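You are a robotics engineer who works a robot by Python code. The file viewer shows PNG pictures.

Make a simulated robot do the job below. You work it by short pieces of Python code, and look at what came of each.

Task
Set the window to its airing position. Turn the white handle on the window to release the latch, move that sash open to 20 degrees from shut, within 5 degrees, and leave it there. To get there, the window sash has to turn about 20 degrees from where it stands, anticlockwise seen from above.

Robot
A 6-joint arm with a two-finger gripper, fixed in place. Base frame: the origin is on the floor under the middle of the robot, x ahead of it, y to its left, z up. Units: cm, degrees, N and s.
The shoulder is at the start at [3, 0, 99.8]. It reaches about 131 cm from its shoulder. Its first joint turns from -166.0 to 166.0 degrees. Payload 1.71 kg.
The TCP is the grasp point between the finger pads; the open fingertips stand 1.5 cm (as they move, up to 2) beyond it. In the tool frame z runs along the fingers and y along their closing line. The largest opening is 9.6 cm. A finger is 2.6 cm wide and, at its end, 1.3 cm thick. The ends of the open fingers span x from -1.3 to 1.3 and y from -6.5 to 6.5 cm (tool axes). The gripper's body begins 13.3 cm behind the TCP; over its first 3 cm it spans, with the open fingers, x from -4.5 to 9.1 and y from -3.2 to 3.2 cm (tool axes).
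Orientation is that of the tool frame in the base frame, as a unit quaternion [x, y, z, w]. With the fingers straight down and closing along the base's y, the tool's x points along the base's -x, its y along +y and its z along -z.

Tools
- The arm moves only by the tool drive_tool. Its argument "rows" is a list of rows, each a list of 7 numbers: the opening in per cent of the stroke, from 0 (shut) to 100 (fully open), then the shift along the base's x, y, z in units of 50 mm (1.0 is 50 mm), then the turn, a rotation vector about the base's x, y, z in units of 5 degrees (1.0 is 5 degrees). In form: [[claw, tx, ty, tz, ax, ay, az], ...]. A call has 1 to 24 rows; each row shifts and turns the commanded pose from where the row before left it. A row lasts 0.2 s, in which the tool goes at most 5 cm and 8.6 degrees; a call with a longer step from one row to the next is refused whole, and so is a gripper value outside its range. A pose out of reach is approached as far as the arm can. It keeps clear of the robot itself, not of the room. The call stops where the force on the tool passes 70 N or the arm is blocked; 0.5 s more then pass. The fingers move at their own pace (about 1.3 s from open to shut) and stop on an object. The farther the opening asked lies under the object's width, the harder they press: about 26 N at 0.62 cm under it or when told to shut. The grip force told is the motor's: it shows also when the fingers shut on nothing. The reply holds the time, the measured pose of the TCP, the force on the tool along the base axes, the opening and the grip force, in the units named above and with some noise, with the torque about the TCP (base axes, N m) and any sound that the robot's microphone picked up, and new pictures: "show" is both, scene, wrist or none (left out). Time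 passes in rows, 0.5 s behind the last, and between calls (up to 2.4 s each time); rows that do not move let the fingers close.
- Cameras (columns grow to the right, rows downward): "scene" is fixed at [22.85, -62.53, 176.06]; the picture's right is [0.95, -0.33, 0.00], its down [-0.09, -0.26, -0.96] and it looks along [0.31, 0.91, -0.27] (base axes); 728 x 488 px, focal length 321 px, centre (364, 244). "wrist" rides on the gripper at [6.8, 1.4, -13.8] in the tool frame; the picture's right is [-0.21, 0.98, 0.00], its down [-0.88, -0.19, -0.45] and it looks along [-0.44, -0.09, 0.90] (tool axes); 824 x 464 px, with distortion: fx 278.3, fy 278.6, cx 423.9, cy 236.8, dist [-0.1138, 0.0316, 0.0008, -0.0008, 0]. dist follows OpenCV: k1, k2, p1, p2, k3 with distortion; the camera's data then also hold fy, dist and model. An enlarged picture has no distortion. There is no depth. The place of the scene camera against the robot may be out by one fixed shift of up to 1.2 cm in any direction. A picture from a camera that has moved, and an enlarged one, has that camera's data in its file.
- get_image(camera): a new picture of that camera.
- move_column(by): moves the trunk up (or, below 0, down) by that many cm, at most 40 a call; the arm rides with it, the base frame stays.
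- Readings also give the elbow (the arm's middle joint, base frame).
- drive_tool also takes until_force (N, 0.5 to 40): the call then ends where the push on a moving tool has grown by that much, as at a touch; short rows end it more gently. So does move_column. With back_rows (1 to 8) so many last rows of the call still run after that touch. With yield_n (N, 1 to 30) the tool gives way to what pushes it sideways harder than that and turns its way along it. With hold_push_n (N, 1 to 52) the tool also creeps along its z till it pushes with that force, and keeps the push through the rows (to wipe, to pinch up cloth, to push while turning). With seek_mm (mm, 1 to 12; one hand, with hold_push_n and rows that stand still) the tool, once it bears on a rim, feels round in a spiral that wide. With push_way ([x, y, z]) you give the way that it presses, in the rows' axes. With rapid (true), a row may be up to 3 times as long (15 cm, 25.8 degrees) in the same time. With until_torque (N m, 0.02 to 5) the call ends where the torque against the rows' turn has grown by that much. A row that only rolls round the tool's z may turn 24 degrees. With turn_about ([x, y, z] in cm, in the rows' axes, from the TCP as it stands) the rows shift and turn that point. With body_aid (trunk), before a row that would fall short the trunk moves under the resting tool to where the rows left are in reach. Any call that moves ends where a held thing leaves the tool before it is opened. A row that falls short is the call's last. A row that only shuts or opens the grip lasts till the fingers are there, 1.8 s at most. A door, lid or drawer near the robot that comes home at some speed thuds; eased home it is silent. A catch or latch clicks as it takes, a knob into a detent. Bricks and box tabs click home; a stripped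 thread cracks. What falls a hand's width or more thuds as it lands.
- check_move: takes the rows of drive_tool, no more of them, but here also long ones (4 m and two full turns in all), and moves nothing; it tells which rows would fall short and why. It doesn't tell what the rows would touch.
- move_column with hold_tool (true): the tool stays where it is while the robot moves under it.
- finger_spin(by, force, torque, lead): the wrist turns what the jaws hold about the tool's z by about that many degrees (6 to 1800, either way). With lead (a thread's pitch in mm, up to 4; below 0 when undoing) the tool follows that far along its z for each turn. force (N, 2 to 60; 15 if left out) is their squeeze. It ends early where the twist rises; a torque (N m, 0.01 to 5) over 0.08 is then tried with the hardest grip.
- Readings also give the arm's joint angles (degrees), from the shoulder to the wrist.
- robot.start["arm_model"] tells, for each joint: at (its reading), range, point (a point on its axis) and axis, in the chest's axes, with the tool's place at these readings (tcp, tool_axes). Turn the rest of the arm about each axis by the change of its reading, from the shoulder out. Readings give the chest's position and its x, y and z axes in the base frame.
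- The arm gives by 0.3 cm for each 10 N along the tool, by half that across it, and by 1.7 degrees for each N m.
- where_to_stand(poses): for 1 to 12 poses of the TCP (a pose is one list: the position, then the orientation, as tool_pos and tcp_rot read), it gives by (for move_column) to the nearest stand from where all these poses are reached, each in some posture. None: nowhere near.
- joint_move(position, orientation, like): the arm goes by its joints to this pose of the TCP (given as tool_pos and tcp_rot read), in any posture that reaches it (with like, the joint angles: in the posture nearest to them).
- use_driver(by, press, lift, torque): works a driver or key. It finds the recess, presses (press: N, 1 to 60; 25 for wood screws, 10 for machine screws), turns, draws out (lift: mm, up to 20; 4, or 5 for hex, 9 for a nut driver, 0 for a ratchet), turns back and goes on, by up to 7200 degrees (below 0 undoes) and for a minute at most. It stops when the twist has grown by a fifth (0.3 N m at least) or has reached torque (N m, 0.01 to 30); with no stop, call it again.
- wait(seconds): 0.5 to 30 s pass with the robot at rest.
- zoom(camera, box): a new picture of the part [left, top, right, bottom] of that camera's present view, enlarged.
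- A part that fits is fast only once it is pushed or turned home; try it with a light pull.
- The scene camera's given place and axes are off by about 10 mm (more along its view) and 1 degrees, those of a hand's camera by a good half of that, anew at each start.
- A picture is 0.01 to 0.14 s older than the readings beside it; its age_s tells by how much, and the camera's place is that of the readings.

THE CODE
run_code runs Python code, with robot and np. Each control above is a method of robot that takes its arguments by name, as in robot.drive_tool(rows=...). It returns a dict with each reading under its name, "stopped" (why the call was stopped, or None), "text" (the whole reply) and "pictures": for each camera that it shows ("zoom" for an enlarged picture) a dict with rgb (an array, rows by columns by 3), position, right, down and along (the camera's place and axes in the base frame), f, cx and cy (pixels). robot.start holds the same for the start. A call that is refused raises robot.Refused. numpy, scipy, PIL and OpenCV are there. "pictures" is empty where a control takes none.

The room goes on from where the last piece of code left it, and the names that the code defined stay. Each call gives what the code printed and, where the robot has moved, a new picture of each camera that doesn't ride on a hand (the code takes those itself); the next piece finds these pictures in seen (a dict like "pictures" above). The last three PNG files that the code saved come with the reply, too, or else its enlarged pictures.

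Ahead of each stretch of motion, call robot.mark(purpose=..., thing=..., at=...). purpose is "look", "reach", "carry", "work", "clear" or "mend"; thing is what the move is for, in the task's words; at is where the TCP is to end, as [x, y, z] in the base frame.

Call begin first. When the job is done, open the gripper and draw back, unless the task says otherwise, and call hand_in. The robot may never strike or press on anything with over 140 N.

Request:
begin()

```text
The code runs in /workdir/runs/start0.
clock: 0.0
tool_pos: [40.92, 35.76, 146.77]
tcp_rot: [0.0, 1.0, 0.001, -0.001]
ft_force: [-0.4, 0.5, 0.3]
moment: [0.02, 0.02, -0.02]
opening: 9.59
grip_force: 0.0
joint angles: [-45.3, 0.2, 0.0, 60.1, -0.5, 89.3, 45.2]
elbow: [3.12, -0.11, 149.65]
trunk travel left (down, up): [-16.5, 22.5]
chest position: [1.48, 0.08, 99.83]
chest axes: [[0.9999, 0.0, -0.0156], [0.0, 1.0, -0.0001], [0.0156, 0.0001, 0.9999]]
at 0 s; pictures: scene
```

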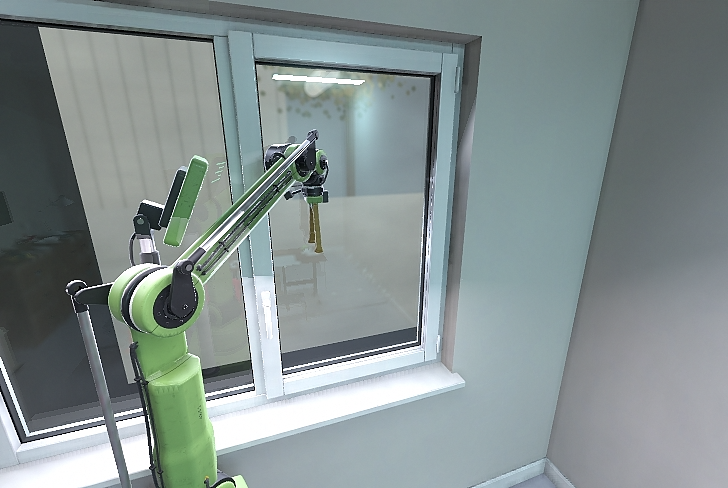

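```python
import json
print({k:v for k,v in robot.start.items() if k!='pictures'})
for k,p in robot.start['pictures'].items():
    print(k,{a:b for a,b in p.items() if a!='rgb'})
from PIL import Image
z=robot.zoom(camera='scene',box=[220,260,320,360])
print({a:b for a,b in z['pictures']['zoom'].items() if a!='rgb'})
Image.fromarray(z['pictures']['zoom']['rgb']).save('z1.png')
w=robot.get_image(camera='wrist')
print({a:b for a,b in w['pictures']['wrist'].items() if a!='rgb'})
Image.fromarray(w['pictures']['wrist']['rgb']).save('w1.png')
s=robot.get_image(camera='scene')
Image.fromarray(s['pictures']['scene']['rgb']).resize((1456,976),Image.LANCZOS).save('s1.png')
```

```text
{'stopped': None, 'text': 'clock: 0.0\ntool_pos: [40.92, 35.76, 146.77]\ntcp_rot: [0.0, 1.0, 0.001, -0.001]\nft_force: [-0.4, 0.5, 0.3]\nmoment: [0.02, 0.02, -0.02]\nopening: 9.59\ngrip_force: 0.0\njoint angles: [-45.3, 0.2, 0.0, 60.1, -0.5, 89.3, 45.2]\nelbow: [3.12, -0.11, 149.65]\ntrunk travel left (down, up): [-16.5, 22.5]\nchest position: [1.48, 0.08, 99.83]\nchest axes: [[0.9999, 0.0, -0.0156], [0.0, 1.0, -0.0001], [0.0156, 0.0001, 0.9999]]', 'clock': 0.0, 'tool_pos': [40.92, 35.76, 146.77], 'tcp_rot': [0.0, 1.0, 0.001, -0.001], 'ft_force': [-0.4, 0.5, 0.3], 'moment': [0.02, 0.02, -0.02], 'opening': 9.59, 'grip_force': 0.0, 'joint angles': [-45.3, 0.2, 0.0, 60.1, -0.5, 89.3, 45.2], 'elbow': [3.12, -0.11, 149.65], 'trunk travel left (down, up)': [-16.5, 22.5], 'chest position': [1.48, 0.08, 99.83], 'chest axes': [[0.9999, 0.0, -0.0156], [0.0, 1.0, -0.0001], [0.0156, 0.0001, 0.9999]], 'arm_model': {'at': [-45.28, 0.17, 0.0, 60.14, -0.49, 89.31, 45.22], 'range': [[-164.0, 164.0], [-52.0, 84.0], [0.0, 0.0], [28.0, 167.0], [-164.0, 164.0], [-115.0, 115.0], [-172.0, 172.0]], 'point': [[1.72, 0.0, -17.73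], [1.45, -0.01, 0.06], [1.24, 0.03, 15.04], [0.77, 0.1, 49.98], [28.53, 28.49, 73.36], [35.57, 35.6, 73.47], [35.76, 35.62, 66.97]], 'axis': [[0.0156, 0.0001, -0.9999], [0.0, 0.0, 0.0], [0.0, 0.0, 0.0], [0.0, 0.0, 0.0], [0.7036, 0.7106, 0.011], [-0.7103, 0.7036, -0.0195], [0.0301, 0.0026, -0.9996]], 'slides': [False, False, False, False, False, False, False], 'tcp': [36.33, 35.67, 48.28], 'tool_axes': [[-0.9996, -0.0011, -0.0301], [-0.0012, 1.0, 0.0026], [0.0301, 0.0026, -0.9996]]}}
scene {'position': array([ 22.85, -62.53, 176.06]), 'right': array([ 0.9453, -0.3262,  0.    ]), 'down': array([-0.0886, -0.2569, -0.9624]), 'along': array([ 0.3139,  0.9097, -0.2717]), 'f': 321.2, 'cx': 364.0, 'cy': 244.0, 'age_s': 0.066}
wrist {'position': array([ 34.19,  37.06, 160.38]), 'right': array([0.2051, 0.9788, 0.001 ]), 'down': array([ 0.8773, -0.1844,  0.4431]), 'along': array([ 0.4338, -0.0901, -0.8965]), 'f': 278.3, 'cx': 423.9, 'cy': 236.8, 'fy': 278.6, 'dist': array([-0.1138,  0.0316,  0.0008, -0.0008,  0.    ]), 'model': 'radial', 'age_s': 0.048}
{'position': array([ 22.85, -62.53, 176.06]), 'right': array([ 0.9453, -0.3262,  0.    ]), 'down': array([-0.0886, -0.2569, -0.9624]), 'along': array([ 0.3139,  0.9097, -0.2717]), 'f': 1567.3, 'cx': 822.7, 'cy': -78.1, 'age_s': 0.066}
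{'position': array([ 34.19,  37.06, 160.38]), 'right': array([0.2051, 0.9788, 0.001 ]), 'down': array([ 0.8773, -0.1844,  0.4431]), 'along': array([ 0.4338, -0.0901, -0.8965]), 'f': 278.3, 'cx': 423.9, 'cy': 236.8, 'fy': 278.6, 'dist': array([-0.1138,  0.0316,  0.0008, -0.0008,  0.    ]), 'model': 'radial', 'age_s': 0.048}
at 0 s; pictures: z1.png, w1.png, s1.png
```

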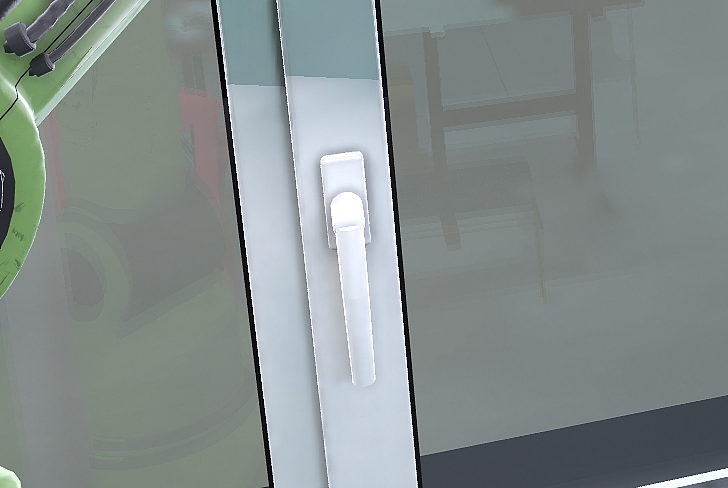

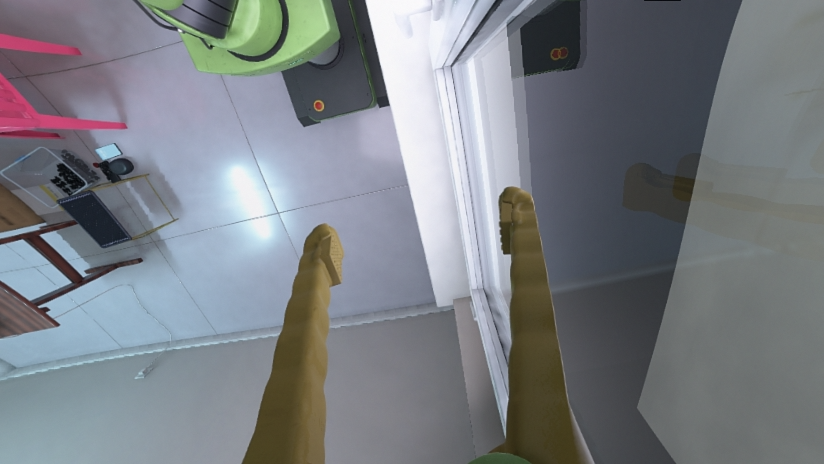

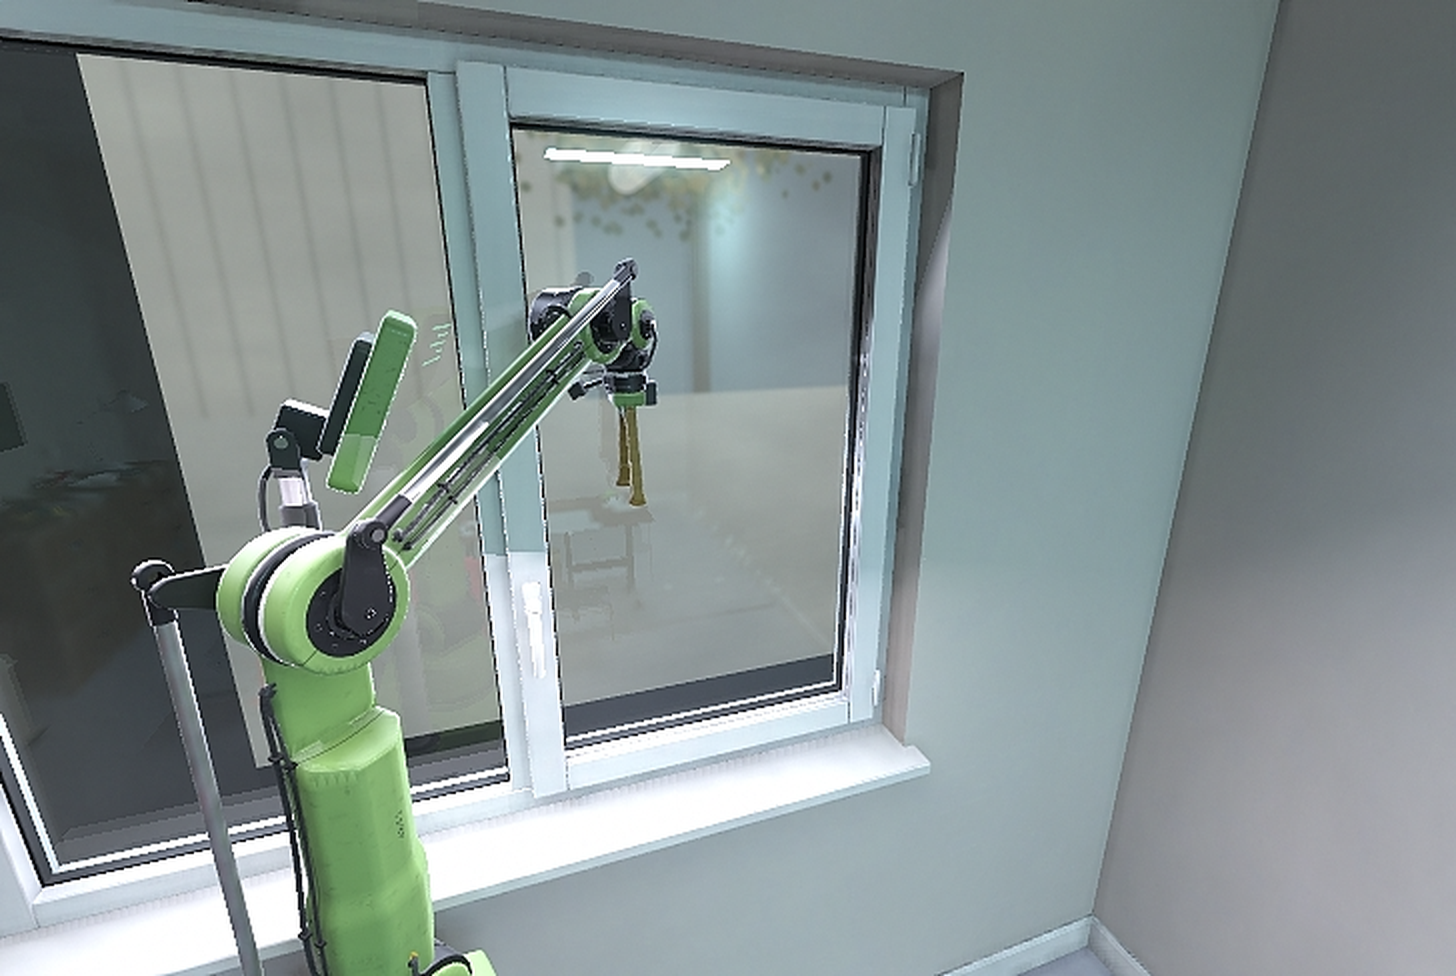

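```python
def zm(cam,box,name):
    z=robot.zoom(camera=cam,box=box)['pictures']['zoom']
    Image.fromarray(z['rgb']).save(name+'.png')
    print(name,{a:b for a,b in z.items() if a!='rgb'},z['rgb'].shape)
    return z
Z={}
Z['sh']=z['pictures']['zoom']
Z['wh']=zm('wrist',[360,0,500,90],'wh')
Z['wc']=zm('wrist',[410,255,550,345],'wc')
Z['sc']=zm('scene',[380,320,490,400],'sc')
```

```text
wh {'position': array([ 34.19,  37.06, 160.38]), 'right': array([0.2051, 0.9788, 0.001 ]), 'down': array([ 0.8773, -0.1844,  0.4431]), 'along': array([ 0.4338, -0.0901, -0.8965]), 'f': 1205.9, 'cx': 381.6, 'cy': 1116.5, 'age_s': 0.048} (460, 824, 3)
wc {'position': array([ 34.19,  37.06, 160.38]), 'right': array([0.2051, 0.9788, 0.001 ]), 'down': array([ 0.8773, -0.1844,  0.4431]), 'along': array([ 0.4338, -0.0901, -0.8965]), 'f': 1358.8, 'cx': 125.7, 'cy': -89.0, 'age_s': 0.048} (460, 824, 3)
sc {'position': array([ 22.85, -62.53, 176.06]), 'right': array([ 0.9453, -0.3262,  0.    ]), 'down': array([-0.0886, -0.2569, -0.9624]), 'along': array([ 0.3139,  0.9097, -0.2717]), 'f': 1959.1, 'cx': -69.1, 'cy': -463.6, 'age_s': 0.066} (488, 728, 3)
at 0 s; pictures: wh.png, wc.png, sc.png
```

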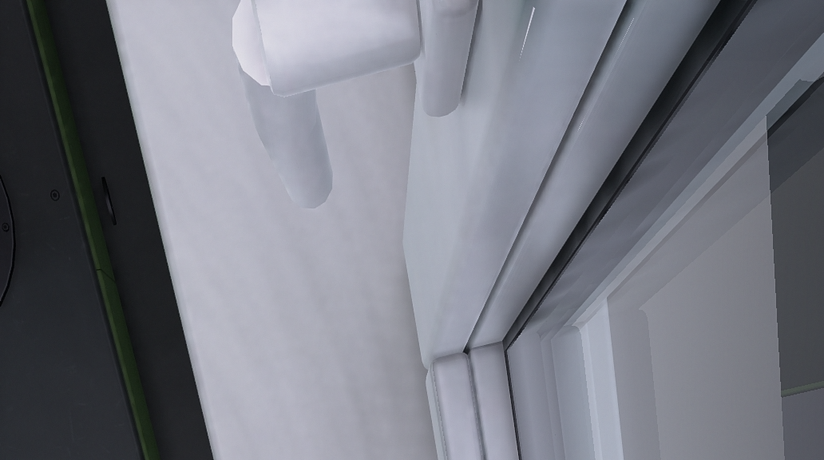

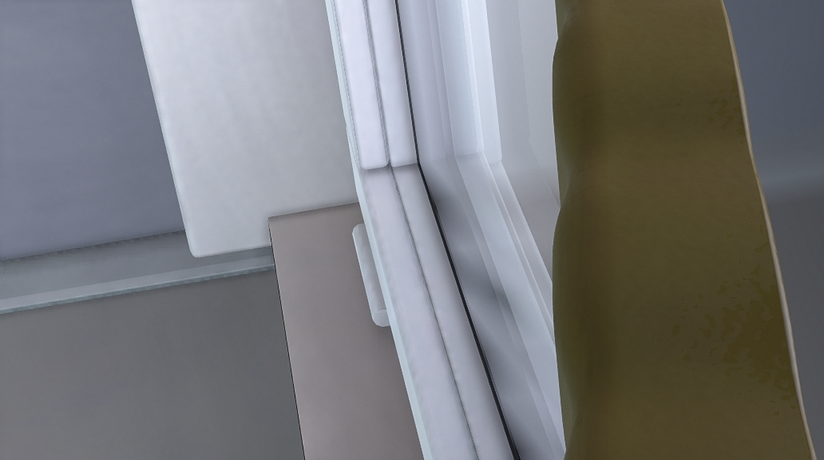

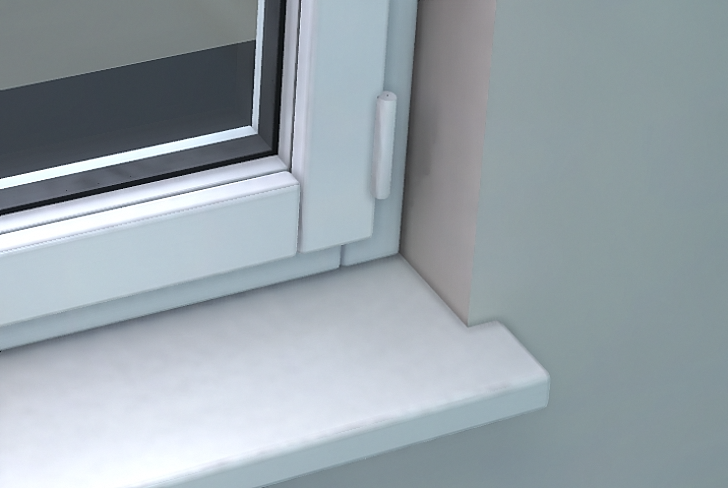

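```python
import cv2
def ray(p,u,v):
    if 'dist' in p:
        K=np.array([[p['f'],0,p['cx']],[0,p['fy'],p['cy']],[0,0,1]])
        x,y=cv2.undistortPointsIter(np.array([[[u,v]]],float),K,np.array(p['dist']),None,None,(3,100,1e-9))[0,0]
    else:
        x=(u-p['cx'])/p['f'];y=(v-p['cy'])/p['f']
    d=np.array(p['along'])+x*np.array(p['right'])+y*np.array(p['down'])
    return np.array(p['position'],float),d/np.linalg.norm(d)
def tri(*rs):
    A=np.zeros((3,3));b=np.zeros(3)
    for o,d in rs:
        M=np.eye(3)-np.outer(d,d);A+=M;b+=M@o
    X=np.linalg.solve(A,b)
    return X.round(2),[round(float(np.linalg.norm(np.cross(X-o,d))),2) for o,d in rs]
def proj(p,X):
    d=np.array(X)-p['position']
    x,y,z=d@p['right'],d@p['down'],d@p['along']
    if 'dist' in p:
        K=np.array([[p['f'],0,p['cx']],[0,p['fy'],p['cy']],[0,0,1]])
        return cv2.projectPoints(np.array([[x,y,z]],float),np.zeros(3),np.zeros(3),K,np.array(p['dist']))[0][0,0]
    return np.array([p['cx']+p['f']*x/z,p['cy']+p['f']*y/z])
print('tip',tri(ray(Z['sh'],364,383),ray(Z['wh'],310,195)))
print('hinge top',tri(ray(Z['sc'],388,95),ray(Z['wc'],382,318)))
print('hinge bot',tri(ray(Z['sc'],382,196),ray(Z['wc'],360,228)))
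print('sill corner',tri(ray(Z['sc'],549,376),ray(Z['wc'],193,256)))
print('reveal corner',tri(ray(Z['sc'],469,326),ray(Z['wc'],269,217)))
print('glass corner',tri(ray(Z['sc'],277,154),ray(Z['wc'],418,163)))
print('rail corner',tri(ray(Z['sc'],298,182),ray(Z['wc'],361,168)))
Z['sb']=zm('scene',[235,350,335,420],'sb')
Z['st']=zm('scene',[400,20,510,110],'st')
Z['sl']=zm('scene',[200,10,300,80],'sl')
```

```text
tip (array([ 24.69,  36.88, 116.54]), [0.66, 0.66])
hinge top (array([ 91.19,  40.09, 101.97]), [0.54, 0.54])
hinge bot (array([91.26, 40.06, 94.02]), [0.52, 0.52])
sill corner (array([97.73, 28.67, 86.25]), [0.38, 0.38])
reveal corner (array([95.28, 34.42, 86.54]), [0.44, 0.44])
glass corner (array([85.02, 43.86, 96.46]), [0.42, 0.42])
rail corner (array([84.84, 40.58, 96.31]), [0.44, 0.44])
sb {'position': array([ 22.85, -62.53, 176.06]), 'right': array([ 0.9453, -0.3262,  0.    ]), 'down': array([-0.0886, -0.2569, -0.9624]), 'along': array([ 0.3139,  0.9097, -0.2717]), 'f': 2239.0, 'cx': 914.7, 'cy': -739.0, 'age_s': 0.066} (488, 728, 3)
st {'position': array([ 22.85, -62.53, 176.06]), 'right': array([ 0.9453, -0.3262,  0.    ]), 'down': array([-0.0886, -0.2569, -0.9624]), 'along': array([ 0.3139,  0.9097, -0.2717]), 'f': 1741.4, 'cx': -129.4, 'cy': 1214.6, 'age_s': 0.066} (488, 728, 3)
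sl {'position': array([ 22.85, -62.53, 176.06]), 'right': array([ 0.9453, -0.3262,  0.    ]), 'down': array([-0.0886, -0.2569, -0.9624]), 'along': array([ 0.3139,  0.9097, -0.2717]), 'f': 2239.0, 'cx': 1158.7, 'cy': 1631.3, 'age_s': 0.066} (488, 728, 3)
at 0 s; pictures: sb.png, st.png, sl.png
```

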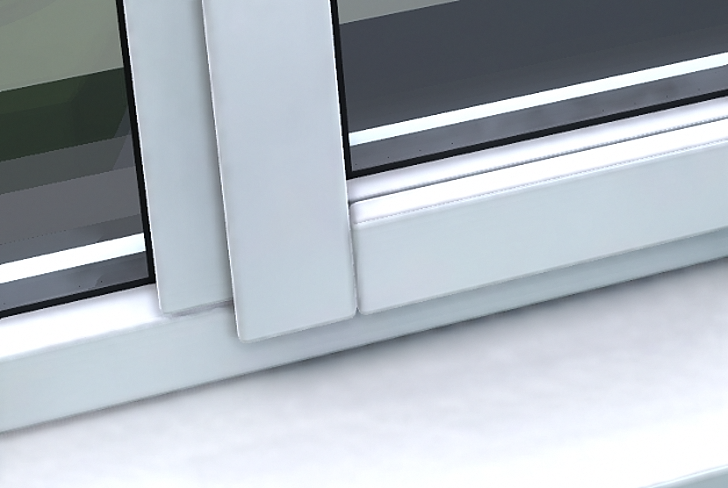

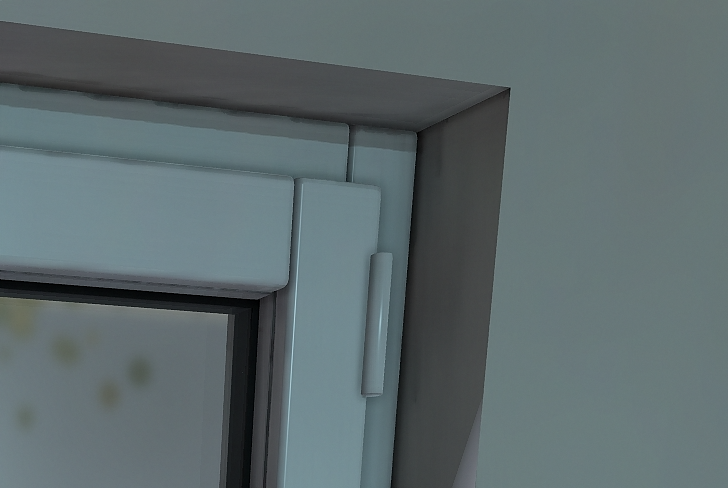

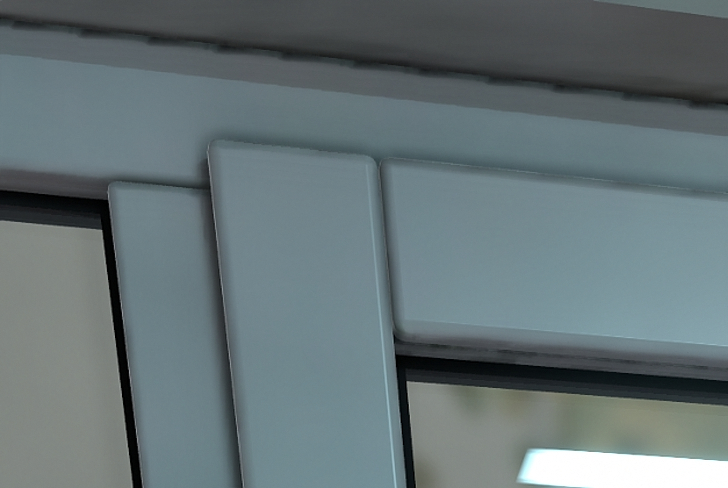

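```python
print('rail corner L',tri(ray(Z['sb'],354,220),ray(Z['wh'],433,358)))
print('glass corner L',tri(ray(Z['sb'],349,177),ray(Z['wh'],506,343)))
def onplane(r,ax,val):
    o,d=r;return (o+d*(val-o[ax])/d[ax]).round(2)
for nm,uv in dict(hubc=(347,208),hubtop=(346,191),hubbot=(349,226),tip=(364,386),hubL=(331,208),hubR=(363,206)).items():
    print(nm,onplane(ray(Z['sh'],*uv),1,35.7))
for nm,uv in dict(roseTL=(321,156),roseTR=(362,152),roseBL=(329,248),roseBR=(370,242),stileL=(298,200),stileR=(391,200)).items():
    print(nm,onplane(ray(Z['sh'],*uv),1,40))
for z_ in (126,127,128,129):
    print(z_,[onplane(ray(Z['wh'],*uv),2,z_) for uv in [(272,95),(420,60),(425,113),(458,110)]])
print('top hinge',onplane(ray(Z['st'],381,256),1,40.1),onplane(ray(Z['st'],372,394),1,40.1))
print('top L',onplane(ray(Z['sl'],208,142),1,40.6),'bot L',onplane(ray(Z['sb'],238,342),1,40.6))
Z['sa']=zm('scene',[250,115,370,265],'sa')
Z['sr']=zm('scene',[40,130,280,380],'sr')
Z['wr']=zm('wrist',[130,0,460,200],'wr')
```

```text
rail corner L (array([27.82, 40.82, 95.79]), [0.37, 0.37])
glass corner L (array([27.91, 44.16, 95.94]), [0.4, 0.4])
hubc [ 23.95  35.7  130.37]
hubtop [ 23.99  35.7  131.57]
hubbot [ 23.98  35.7  129.08]
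tip [ 24.01  35.7  117.2 ]
hubL [ 22.97  35.7  130.53]
hubR [ 24.96  35.7  130.35]
roseTL [ 22.65  40.   132.41]
roseTR [ 25.29  40.   132.31]
roseBL [ 22.6  40.  125.6]
roseBR [ 25.3  40.  125.6]
stileL [ 20.92  40.   129.45]
stileR [ 26.91  40.   128.5 ]
126 [array([ 25.32,  36.44, 126.  ]), array([ 25.4 ,  39.81, 126.  ]), array([ 26.34,  39.74, 126.  ]), array([ 26.44,  40.48, 126.  ])]
127 [array([ 25.58,  36.46, 127.  ]), array([ 25.66,  39.73, 127.  ]), array([ 26.57,  39.66, 127.  ]), array([ 26.67,  40.38, 127.  ])]
128 [array([ 25.84,  36.48, 128.  ]), array([ 25.92,  39.65, 128.  ]), array([ 26.8 ,  39.58, 128.  ]), array([ 26.89,  40.28, 128.  ])]
129 [array([ 26.1,  36.5, 129. ]), array([ 26.17,  39.57, 129.  ]), array([ 27.03,  39.5 , 129.  ]), array([ 27.12,  40.18, 129.  ])]
top hinge [ 91.56  40.1  203.78] [ 91.63  40.1  195.98]
top L [ 20.43  40.6  207.23] bot L [21.15 40.6  90.18]
sa {'position': array([ 22.85, -62.53, 176.06]), 'right': array([ 0.9453, -0.3262,  0.    ]), 'down': array([-0.0886, -0.2569, -0.9624]), 'along': array([ 0.3139,  0.9097, -0.2717]), 'f': 1044.8, 'cx': 539.7, 'cy': 419.7, 'age_s': 0.066} (488, 728, 3)
sr {'position': array([ 22.85, -62.53, 176.06]), 'right': array([ 0.9453, -0.3262,  0.    ]), 'down': array([-0.0886, -0.2569, -0.9624]), 'along': array([ 0.3139,  0.9097, -0.2717]), 'f': 626.9, 'cx': 710.5, 'cy': 222.5, 'age_s': 0.066} (488, 728, 3)
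wr {'position': array([ 34.19,  37.06, 160.38]), 'right': array([0.2051, 0.9788, 0.001 ]), 'down': array([ 0.8773, -0.1844,  0.4431]), 'along': array([ 0.4338, -0.0901, -0.8965]), 'f': 568.5, 'cx': 705.1, 'cy': 535.3, 'age_s': 0.048} (460, 824, 3)
at 0 s; pictures: sa.png, sr.png, wr.png
```

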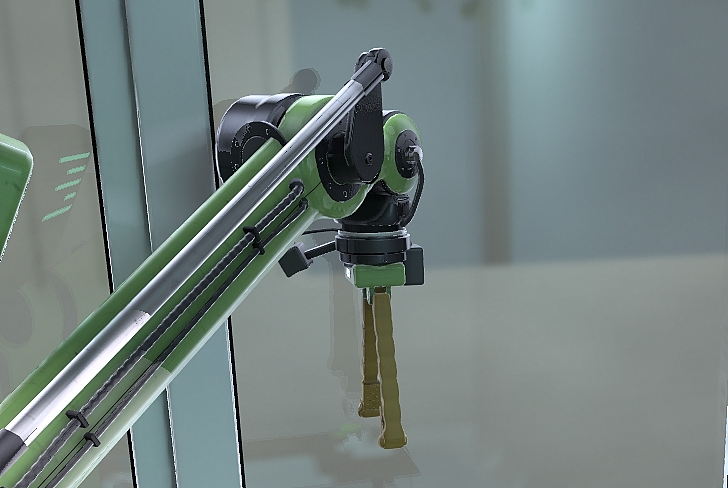

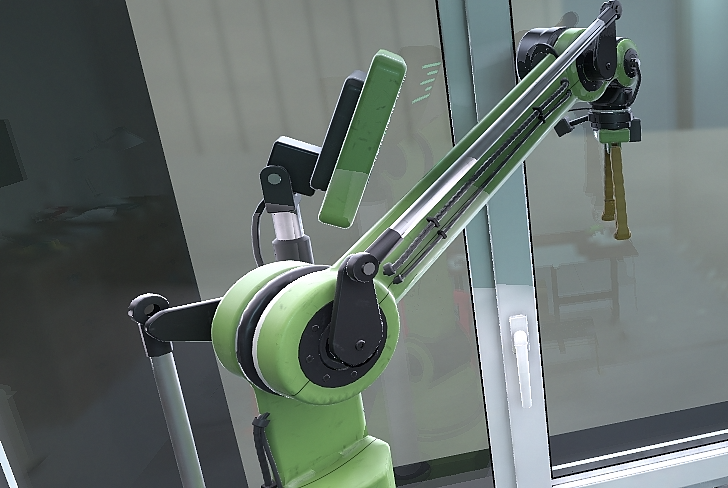

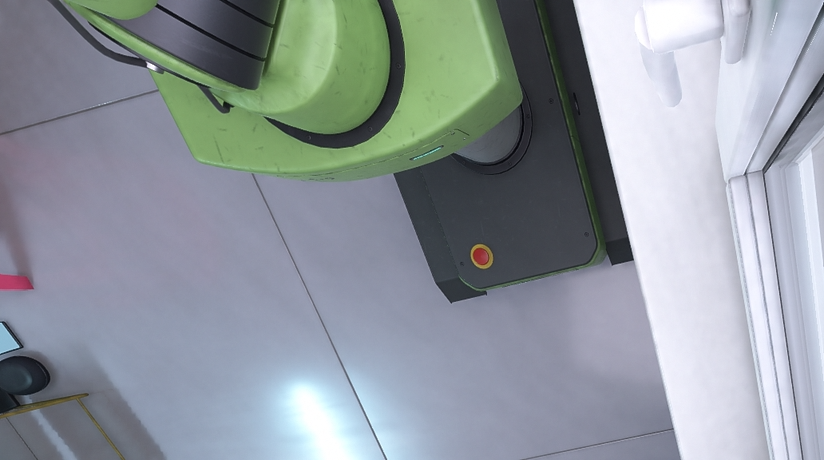

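```python
from scipy.spatial.transform import Rotation as R, Slerp
def rows_from(p0,R0,poses):
    rows=[];p=np.array(p0,float);Q=R0
    for g,pp,RR in poses:
        rows.append([float(g)]+list(map(float,(np.array(pp)-p)/5))+list(map(float,np.degrees((RR*Q.inv()).as_rotvec())/5)))
        p=np.array(pp,float);Q=RR
    return rows
hub=np.array([24.8,36.7,129.6]);hinge=np.array([91.2,40.1,0])
tilt=18
Rg=R.from_euler('x',-tilt,degrees=True)*R.from_matrix(np.array([[0,0,1],[1,0,0],[0,1,0]]).T)
print(Rg.as_matrix().round(2))
G=hub+[0,0,-7.5]
pre=G-Rg.apply([0,0,1])*8
p0=np.array(robot.start['tool_pos']);R0=R.from_quat(robot.start['tcp_rot'])
sl=Slerp([0,1],R.concatenate([R0,Rg]))
N=20
def ease(t,a=0.25):
    v=1/(1-a)
    return v*t*t/(2*a) if t<a else (1-v*(1-t)**2/(2*a) if t>1-a else v*(t-a/2))
c1=p0+[-1,-9,-2];c2=pre+[2,-3,4]
poses=[]
for i in range(1,N+1):
    s=ease(i/N)
    P=(1-s)**3*p0+3*s*(1-s)**2*c1+3*s*s*(1-s)*c2+s**3*pre
    poses.append((100-45*min(1,i/8),P,sl(s)))
rows1=rows_from(p0,R0,poses)
for g,P,Q in poses:
    pts=np.array([[x,y,2] for x in(-1.3,1.3) for y in(-6.5,6.5)]+[[x,y,-14] for x in(-4.5,10) for y in(-4,4)])
    W=P+Q.apply(pts)
    print(P.round(1),'wrist',(P+Q.apply([0,0,-25.2])).round(1),'maxy',W[:4,1].max().round(1),W[4:,1].max().round(1))
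print(robot.check_move(rows=rows1)['text'])
seq=[(55,pre,Rg),(55,G,Rg)]
for a in (30,60,90):
    T=R.from_euler('y',-a,degrees=True);seq.append((0,hub+T.apply(G-hub),T*Rg))
P9,R9=seq[-1][1:]
for a in (5,10,15,20,23):
    T=R.from_euler('z',a,degrees=True);seq.append((0,hinge+T.apply(P9-hinge),T*R9))
print(robot.check_move(rows=rows_from(p0,R0,poses[4::5]+seq))['text'])
print([onplane(ray(Z['wr'],*uv),2,82) for uv in [(522,100),(400,175),(197,160)]])
```

```text
[[ 0.    1.    0.  ]
 [ 0.31  0.    0.95]
 [ 0.95  0.   -0.31]]
[ 40.9  35.6 146.7] wrist [ 41.1  35.4 171.9] maxy 42.1 39.6
[ 40.8  35.1 146.6] wrist [ 41.5  34.3 171.8] maxy 41.7 39.0
[ 40.6  34.2 146.3] wrist [ 42.1  32.6 171.4] maxy 40.9 38.1
[ 40.2  33.2 145.7] wrist [ 42.7  30.3 170.6] maxy 40.0 36.9
[ 39.5  31.9 144.7] wrist [ 43.1  27.4 169.2] maxy 38.8 35.3
[ 38.5  30.8 143.4] wrist [ 43.2  24.3 167.3] maxy 37.7 33.6
[ 37.4  29.8 141.8] wrist [ 42.9  21.3 164.9] maxy 36.6 32.0
[ 36.1  29.  140.1] wrist [ 42.3  18.6 162.2] maxy 35.7 30.4
[ 34.7  28.4 138.3] wrist [ 41.2  16.  159.3] maxy 34.8 28.8
[ 33.2  27.9 136.4] wrist [ 39.9  13.6 156.1] maxy 34.1 27.3
[ 31.8  27.6 134.5] wrist [ 38.3  11.5 152.7] maxy 33.4 25.9
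[ 30.3  27.5 132.6] wrist [ 36.5   9.7 149.3] maxy 32.9 24.5
[ 29.   27.5 130.8] wrist [ 34.5   8.1 145.9] maxy 32.4 23.2
[ 27.7  27.6 129. ] wrist [ 32.4   6.9 142.5] maxy 32.0 22.0
[ 26.6  27.9 127.5] wrist [ 30.2   6.  139.3] maxy 31.7 21.0
[ 25.8  28.3 126.2] wrist [ 28.2   5.4 136.6] maxy 31.5 20.1
[ 25.3  28.6 125.4] wrist [ 26.7   5.2 134.6] maxy 31.5 19.5
[ 25.   28.9 124.9] wrist [ 25.6   5.1 133.3] maxy 31.4 19.1
[ 24.8  29.  124.7] wrist [ 25.    5.1 132.6] maxy 31.4 18.9
[ 24.8  29.1 124.6] wrist [ 24.8   5.1 132.4] maxy 31.4 18.9
every row is in reach
every row is in reach
[array([14.91, 20.31, 82.  ]), array([18.73,  3.89, 82.  ]), array([ 12.54, -18.48,  82.  ])]
at 0 s; pictures: scene
```

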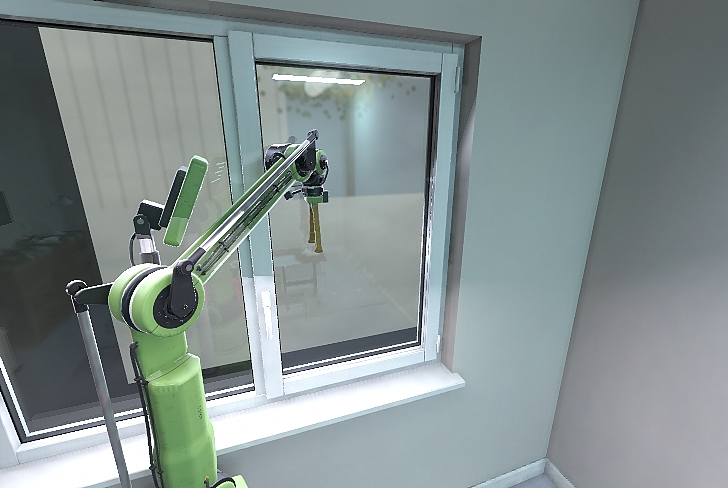

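```python
robot.mark(purpose='reach',thing='white window handle',at=[float(v) for v in G])
r=robot.drive_tool(rows=rows1,show='wrist')
print(r['text'])
Pc,Rc=poses[-1][1:]
W1=r['pictures']['wrist'];Image.fromarray(W1['rgb']).save('w2.png')
print(proj(W1,hub),proj(W1,G),proj(W1,hub+[0,0,-13]))
```

```text
clock: 5.2
tool_pos: [24.45, 28.93, 124.79]
tcp_rot: [0.573, 0.572, 0.415, -0.414]
ft_force: [0.3, 0.4, 0.3]
moment: [0.0, -0.03, -0.01]
opening: 5.32
grip_force: 0.1
joint angles: [-14.3, -45.8, 0.0, 92.0, 71.3, 76.2, 93.7]
elbow: [-31.81, -8.86, 134.53]
joints allow a turn about the tool's z of: [70.0, -260.0]
trunk travel left (down, up): [-16.5, 22.5]
chest position: [1.47, -0.05, 99.82]
chest axes: [[0.9999, 0.0, -0.0149], [0.0, 1.0, 0.0], [0.0149, 0.0, 0.9999]]
[403.75518712  97.52275058] [426.07509686 191.12937489] [437.12289142 238.11546127]
at 5 s; pictures: scene, w2.png
```

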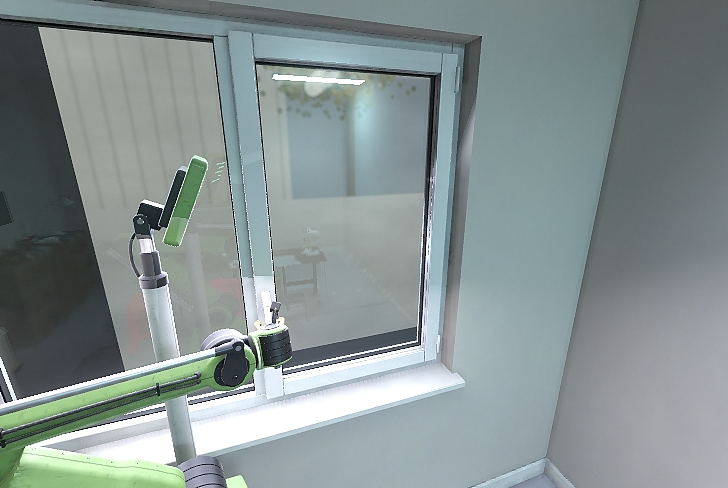

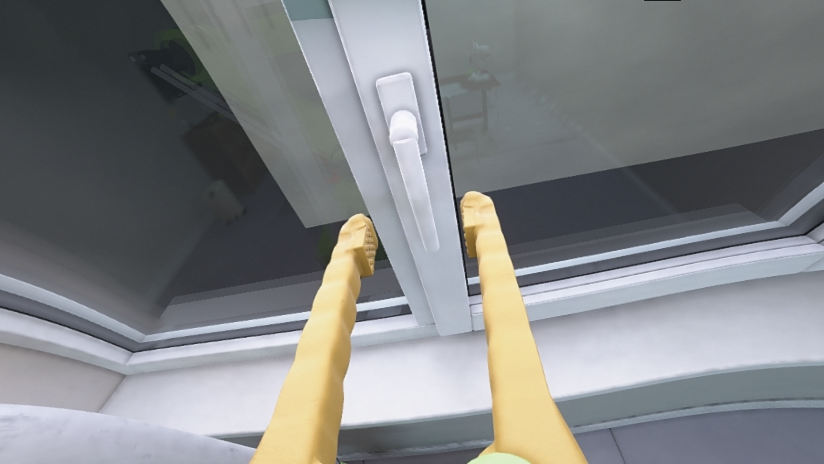

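```python
Z['w2h']=zm('wrist',[340,60,480,170],'w2h')
Z['w2t']=zm('wrist',[350,160,500,270],'w2t')
Z['w2b']=zm('wrist',[390,260,530,350],'w2b')
```

```text
w2h {'position': array([ 26.03,  18.03, 135.12]), 'right': array([ 0.9788, -0.0621, -0.1951]), 'down': array([-0.1827, -0.6951, -0.6953]), 'along': array([-0.0924,  0.7162, -0.6918]), 'f': 1070.6, 'cx': 468.3, 'cy': 718.2, 'age_s': 0.022} (460, 824, 3)
w2t {'position': array([ 26.03,  18.03, 135.12]), 'right': array([ 0.9788, -0.0621, -0.1951]), 'down': array([-0.1827, -0.6951, -0.6953]), 'along': array([-0.0924,  0.7162, -0.6918]), 'f': 1147.3, 'cx': 406.9, 'cy': 321.9, 'age_s': 0.022} (460, 824, 3)
w2b {'position': array([ 26.03,  18.03, 135.12]), 'right': array([ 0.9788, -0.0621, -0.1951]), 'down': array([-0.1827, -0.6951, -0.6953]), 'along': array([-0.0924,  0.7162, -0.6918]), 'f': 1365.4, 'cx': 227.1, 'cy': -114.2, 'age_s': 0.022} (460, 824, 3)
at 5 s; pictures: w2h.png, w2t.png, w2b.png
```

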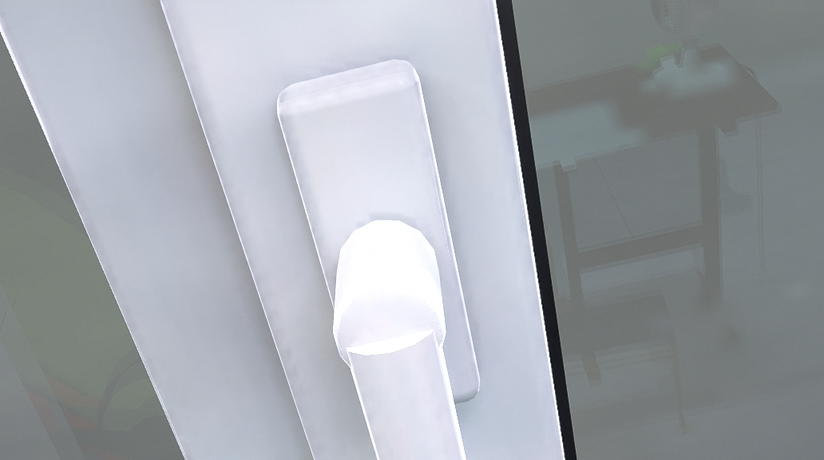

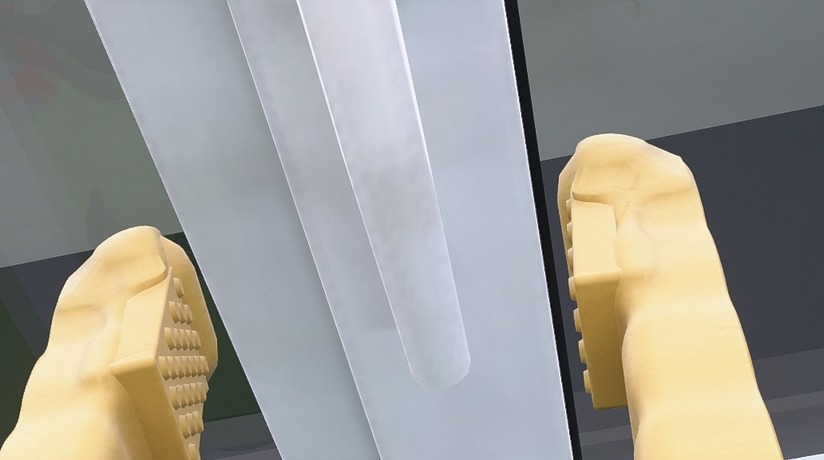

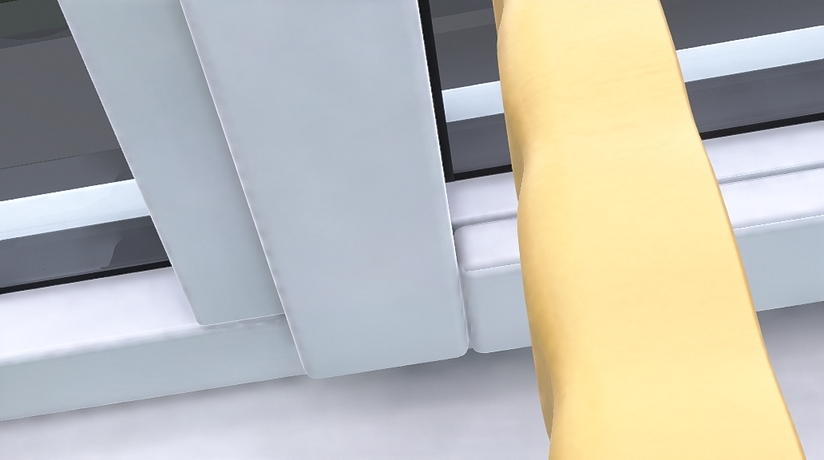

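```python
print('tip w/w',tri(ray(Z['w2t'],442,386),ray(Z['wh'],300,203)))
print('tip w/s',tri(ray(Z['w2t'],442,388),ray(Z['sh'],364,386)))
print('rail corner w/w',tri(ray(Z['w2b'],464,268),ray(Z['wh'],433,358)))
print('rail corner w/s',tri(ray(Z['w2b'],464,268),ray(Z['sb'],354,220)))
print('lever top right w/w',tri(ray(Z['w2h'],433,331),ray(Z['wh'],243,68)))
print('rose BR w/w',tri(ray(Z['w2h'],478,392),ray(Z['wh'],427,113)))
print('rose BR w/s',tri(ray(Z['w2h'],478,392),ray(Z['sh'],370,242)))
print('rose TR w/s',tri(ray(Z['w2h'],418,78),ray(Z['sh'],362,156)))
for y in (39.3,39.8):
    print(y,[onplane(ray(Z['w2h'],*uv),1,y) for uv in [(280,108),(418,78),(479,395),(386,220),(337,268),(438,262)]])
for y in (35.3,35.8,36.3):
    print(y,[onplane(ray(Z['w2h'],*uv),1,y) for uv in [(348,348),(433,331),(393,351),(333,330),(445,325),(385,290)]],onplane(ray(Z['w2t'],442,388),1,y))
# finger pad centre check
Rm=R.from_quat(r['tcp_rot']);Pm=np.array(r['tool_pos'])
for s in(-1,1):
    print([proj(Z['w2t'],Pm+Rm.apply([x,s*2.66,zz])).round() for x,zz in [(0,0),(1.3,0),(0,1.7),(-1.3,0)]])
```

```text
tip w/w (array([ 24.58,  36.5 , 114.81]), [0.56, 0.56])
tip w/s (array([ 24.19,  33.15, 118.67]), [0.22, 0.22])
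rail corner w/w (array([27.59, 41.  , 93.53]), [0.39, 0.39])
rail corner w/s (array([27.24, 39.06, 97.23]), [0.13, 0.13])
lever top right w/w (array([ 24.99,  35.96, 127.08]), [0.04, 0.04])
rose BR w/w (array([ 25.59,  39.99, 123.65]), [0.22, 0.22])
rose BR w/s (array([ 25.38,  29.34, 130.05]), [0.78, 0.78])
rose TR w/s (array([ 25.36,  50.19, 127.6 ]), [0.16, 0.16])
39.3 [array([ 22.99,  39.3 , 130.17]), array([ 25.48,  39.3 , 130.12]), array([ 25.4,  39.3, 124. ]), array([ 24.35,  39.3 , 127.93]), array([ 23.19,  39.3 , 127.26]), array([ 25.14,  39.3 , 126.94])]
39.8 [array([ 22.92,  39.8 , 130.06]), array([ 25.47,  39.8 , 130.  ]), array([ 25.38,  39.8 , 123.74]), array([ 24.31,  39.8 , 127.76]), array([ 23.12,  39.8 , 127.08]), array([ 25.12,  39.8 , 126.75])]
35.3 [array([ 23.53,  35.3 , 127.42]), array([ 24.99,  35.3 , 127.39]), array([ 24.25,  35.3 , 127.2 ]), array([ 23.38,  35.3 , 127.78]), array([ 25.2 ,  35.3 , 127.45]), array([ 24.38,  35.3 , 128.23])] [ 24.16  35.3  116.22]
35.8 [array([ 23.46,  35.8 , 127.2 ]), array([ 24.96,  35.8 , 127.17]), array([ 24.2 ,  35.8 , 126.97]), array([ 23.3 ,  35.8 , 127.56]), array([ 25.18,  35.8 , 127.23]), array([ 24.33,  35.8 , 128.03])] [ 24.11  35.8  115.67]
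36.3 [array([ 23.39,  36.3 , 126.98]), array([ 24.93,  36.3 , 126.94]), array([ 24.15,  36.3 , 126.74]), array([ 23.23,  36.3 , 127.35]), array([ 25.15,  36.3 , 127.  ]), array([ 24.28,  36.3 , 127.83])] [ 24.05  36.3  115.13]
[array([197., 350.]), array([168., 263.]), array([216., 296.]), array([223., 431.])]
[array([592., 276.]), array([578., 183.]), array([575., 228.]), array([605., 363.])]
at 5 s; pictures: none, as the robot has not moved
```

```python
for s,uv in((-1,(393,448)),(1,(370,417))):
    X=p0+R0.apply([0,s*5.6,1.5])
    print(X.round(2),proj(Z['sa'],X).round(1),onplane(ray(Z['sa'],*uv),1,X[1]))
im=Image.fromarray(Z['sa']['rgb']).crop((320,360,450,470)).resize((780,660),Image.LANCZOS);im.save('c1.png')
Z['s2']=zm('scene',[225,280,325,380],'s2')
print(proj(Z['s2'],W1['position']),proj(Z['s2'],Pm),[proj(Z['s2'],Pm+Rm.apply([1.3,s*3.4,0.5])) for s in(-1,1)])
```

```text
[ 40.92  30.16 145.26] [399.9 464.6] [ 40.32  30.16 146.96]
[ 40.92  41.36 145.28] [377.9 432.5] [ 40.17  41.36 147.03]
s2 {'position': array([ 22.85, -62.53, 176.06]), 'right': array([ 0.9453, -0.3262,  0.    ]), 'down': array([-0.0886, -0.2569, -0.9624]), 'along': array([ 0.3139,  0.9097, -0.2717]), 'f': 1567.3, 'cx': 798.3, 'cy': -175.7, 'age_s': 0.107} (488, 728, 3)
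[371.22539809 162.38032178] [343.65348024 236.93033851] [array([284.52664842, 223.71072895]), array([397.14023866, 205.67160461])]
at 5 s; pictures: c1.png, s2.png
```

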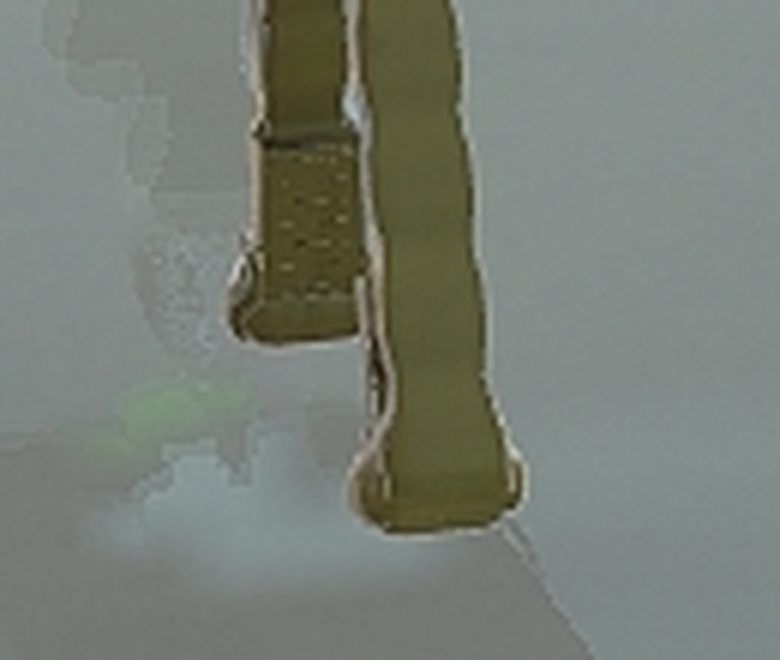

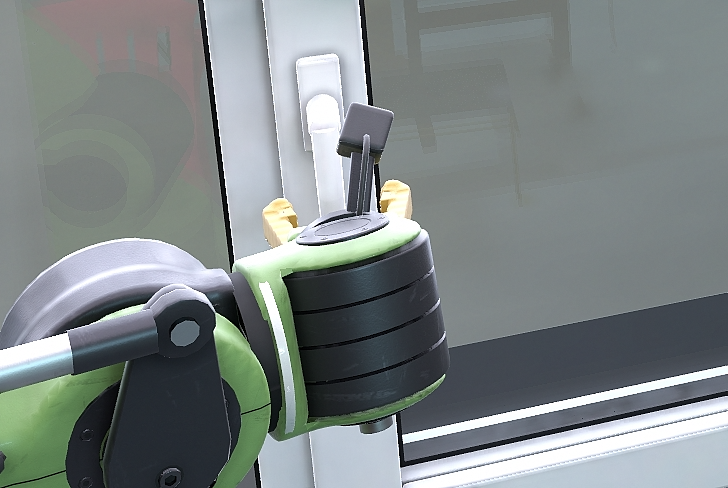

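```python
hub=np.array([24.3,36.7,127.1]);G=hub+[0,0,-7.5]
robot.mark(purpose='reach',thing='white window handle',at=[float(v) for v in G])
N=7
poses=[(55-15*i/N,Pm+(G-Pm)*ease(i/N,0.3),Rg) for i in range(1,N+1)]
r=robot.drive_tool(rows=rows_from(Pm,Rg,poses),show='wrist')
print(r['text'])
W2=r['pictures']['wrist'];Image.fromarray(W2['rgb']).save('w3.png')
Z['w3']=zm('wrist',[300,60,540,300],'w3z')
```

```text
clock: 7.0
tool_pos: [24.59, 36.67, 119.35]
tcp_rot: [0.571, 0.572, 0.417, -0.416]
ft_force: [-0.6, -0.3, 0.1]
moment: [0.01, 0.0, -0.02]
opening: 3.79
grip_force: 0.0
joint angles: [-32.9, -39.0, 0.0, 103.7, 68.9, 58.7, 100.3]
elbow: [-23.31, -16.88, 138.53]
joints allow a turn about the tool's z of: [70.0, -270.0]
trunk travel left (down, up): [-16.5, 22.5]
chest position: [1.51, -0.05, 99.82]
chest axes: [[0.9999, -0.0001, -0.0153], [0.0001, 1.0, 0.0001], [0.0153, -0.0001, 0.9999]]
w3z {'position': array([ 25.98,  25.63, 129.97]), 'right': array([ 0.979 , -0.0623, -0.1944]), 'down': array([-0.1827, -0.6918, -0.6986]), 'along': array([-0.0909,  0.7194, -0.6886]), 'f': 504.8, 'cx': 419.2, 'cy': 342.3, 'age_s': 0.047} (460, 824, 3)
at 7 s; pictures: scene, w3.png, w3z.png
```

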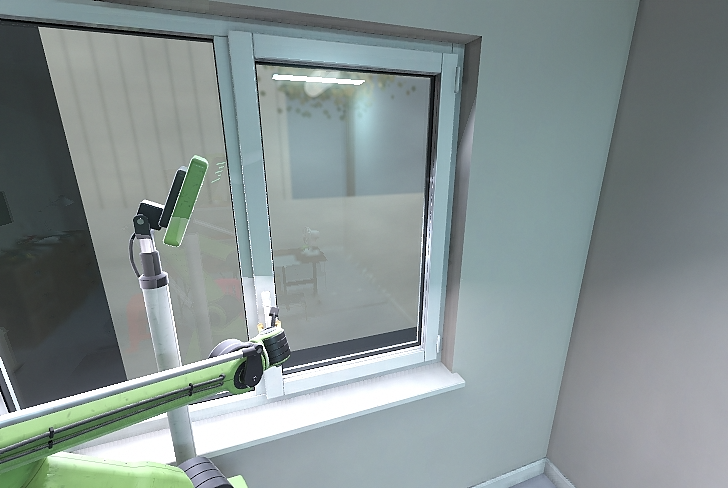

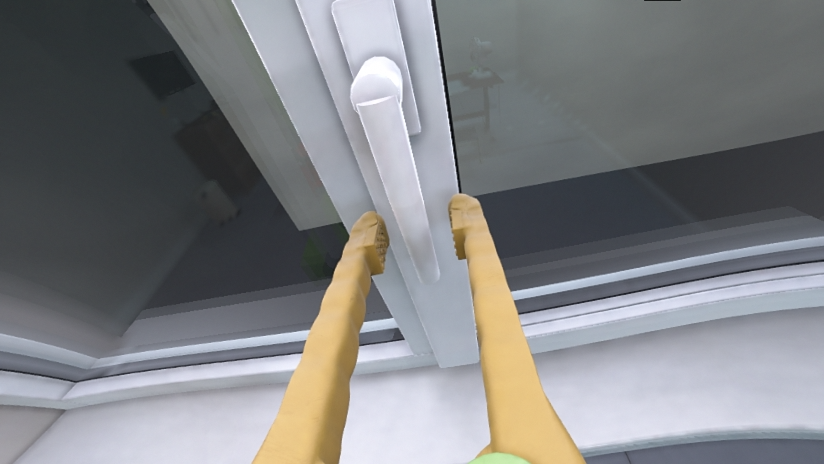

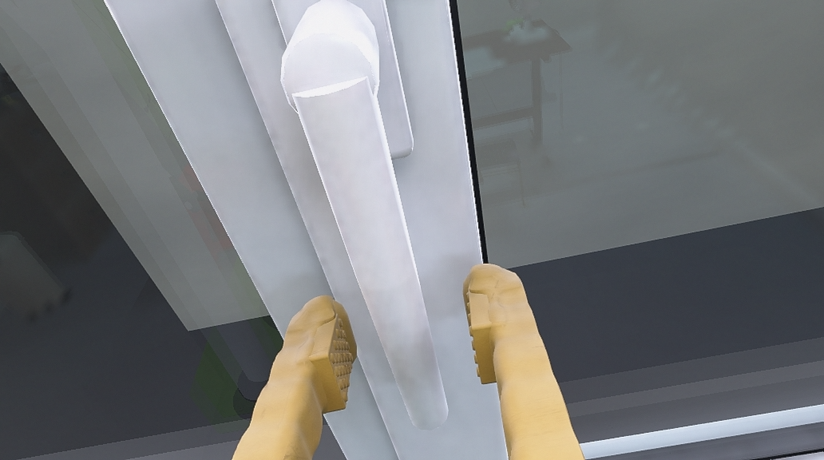

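```python
print('lever TL',tri(ray(Z['w2h'],348,348),ray(Z['w3'],293,94)))
print('lever TR',tri(ray(Z['w2h'],433,331),ray(Z['w3'],368,77)))
print('rose BR',tri(ray(Z['w2h'],478,396),ray(Z['w3'],412,153)))
print('tip',tri(ray(Z['w2t'],442,388),ray(Z['w3'],430,429)))
for y in (35.5,36,36.5):
    print(y,[onplane(ray(Z['w3'],*uv),1,y) for uv in [(293,94),(368,77),(373,320),(427,315),(430,429)]])
print(proj(Z['w3'],r['tool_pos']))
```

```text
lever TL (array([ 23.43,  36.47, 126.95]), [0.08, 0.08])
lever TR (array([ 25.01,  36.05, 127.07]), [0.07, 0.07])
rose BR (array([ 25.45,  38.59, 124.36]), [0.05, 0.05])
tip (array([ 23.91,  37.77, 113.51]), [0.02, 0.02])
35.5 [array([ 23.72,  35.5 , 127.25]), array([ 25.13,  35.5 , 127.24]), array([ 23.73,  35.5 , 121.61]), array([ 25.12,  35.5 , 121.43]), array([ 24.31,  35.5 , 116.58])]
36 [array([ 23.61,  36.  , 127.11]), array([ 25.08,  36.  , 127.1 ]), array([ 23.61,  36.  , 121.19]), array([ 25.08,  36.  , 121.  ]), array([ 24.23,  36.  , 115.91])]
36.5 [array([ 23.5 ,  36.5 , 126.97]), array([ 25.04,  36.5 , 126.96]), array([ 23.5 ,  36.5 , 120.76]), array([ 25.03,  36.5 , 120.57]), array([ 24.14,  36.5 , 115.23])]
[419.72267115 343.46877355]
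at 7 s; pictures: none, as the robot has not moved
```

```python
r=robot.drive_tool(rows=[[20,-0.05,0,0,0,0,0],[0,0,0,0,0,0,0]],show='wrist')
print(r['text'])
Image.fromarray(r['pictures']['wrist']['rgb']).save('w4.png')
```

```text
clock: 8.0
tool_pos: [24.38, 36.6, 119.36]
tcp_rot: [0.572, 0.572, 0.416, -0.416]
ft_force: [4.2, 0.8, 0.2]
moment: [-0.04, -0.02, 0.03]
opening: 1.55
grip_force: 26.0
joint angles: [-33.1, -39.3, 0.0, 103.5, 68.8, 58.5, 100.5]
elbow: [-23.63, -17.22, 138.55]
joints allow a turn about the tool's z of: [70.0, -270.0]
trunk travel left (down, up): [-16.5, 22.5]
chest position: [1.65, -0.01, 99.75]
chest axes: [[0.9999, -0.0001, -0.0157], [0.0001, 1.0, 0.0], [0.0157, 0.0, 0.9999]]
at 8 s; pictures: scene, w4.png
```

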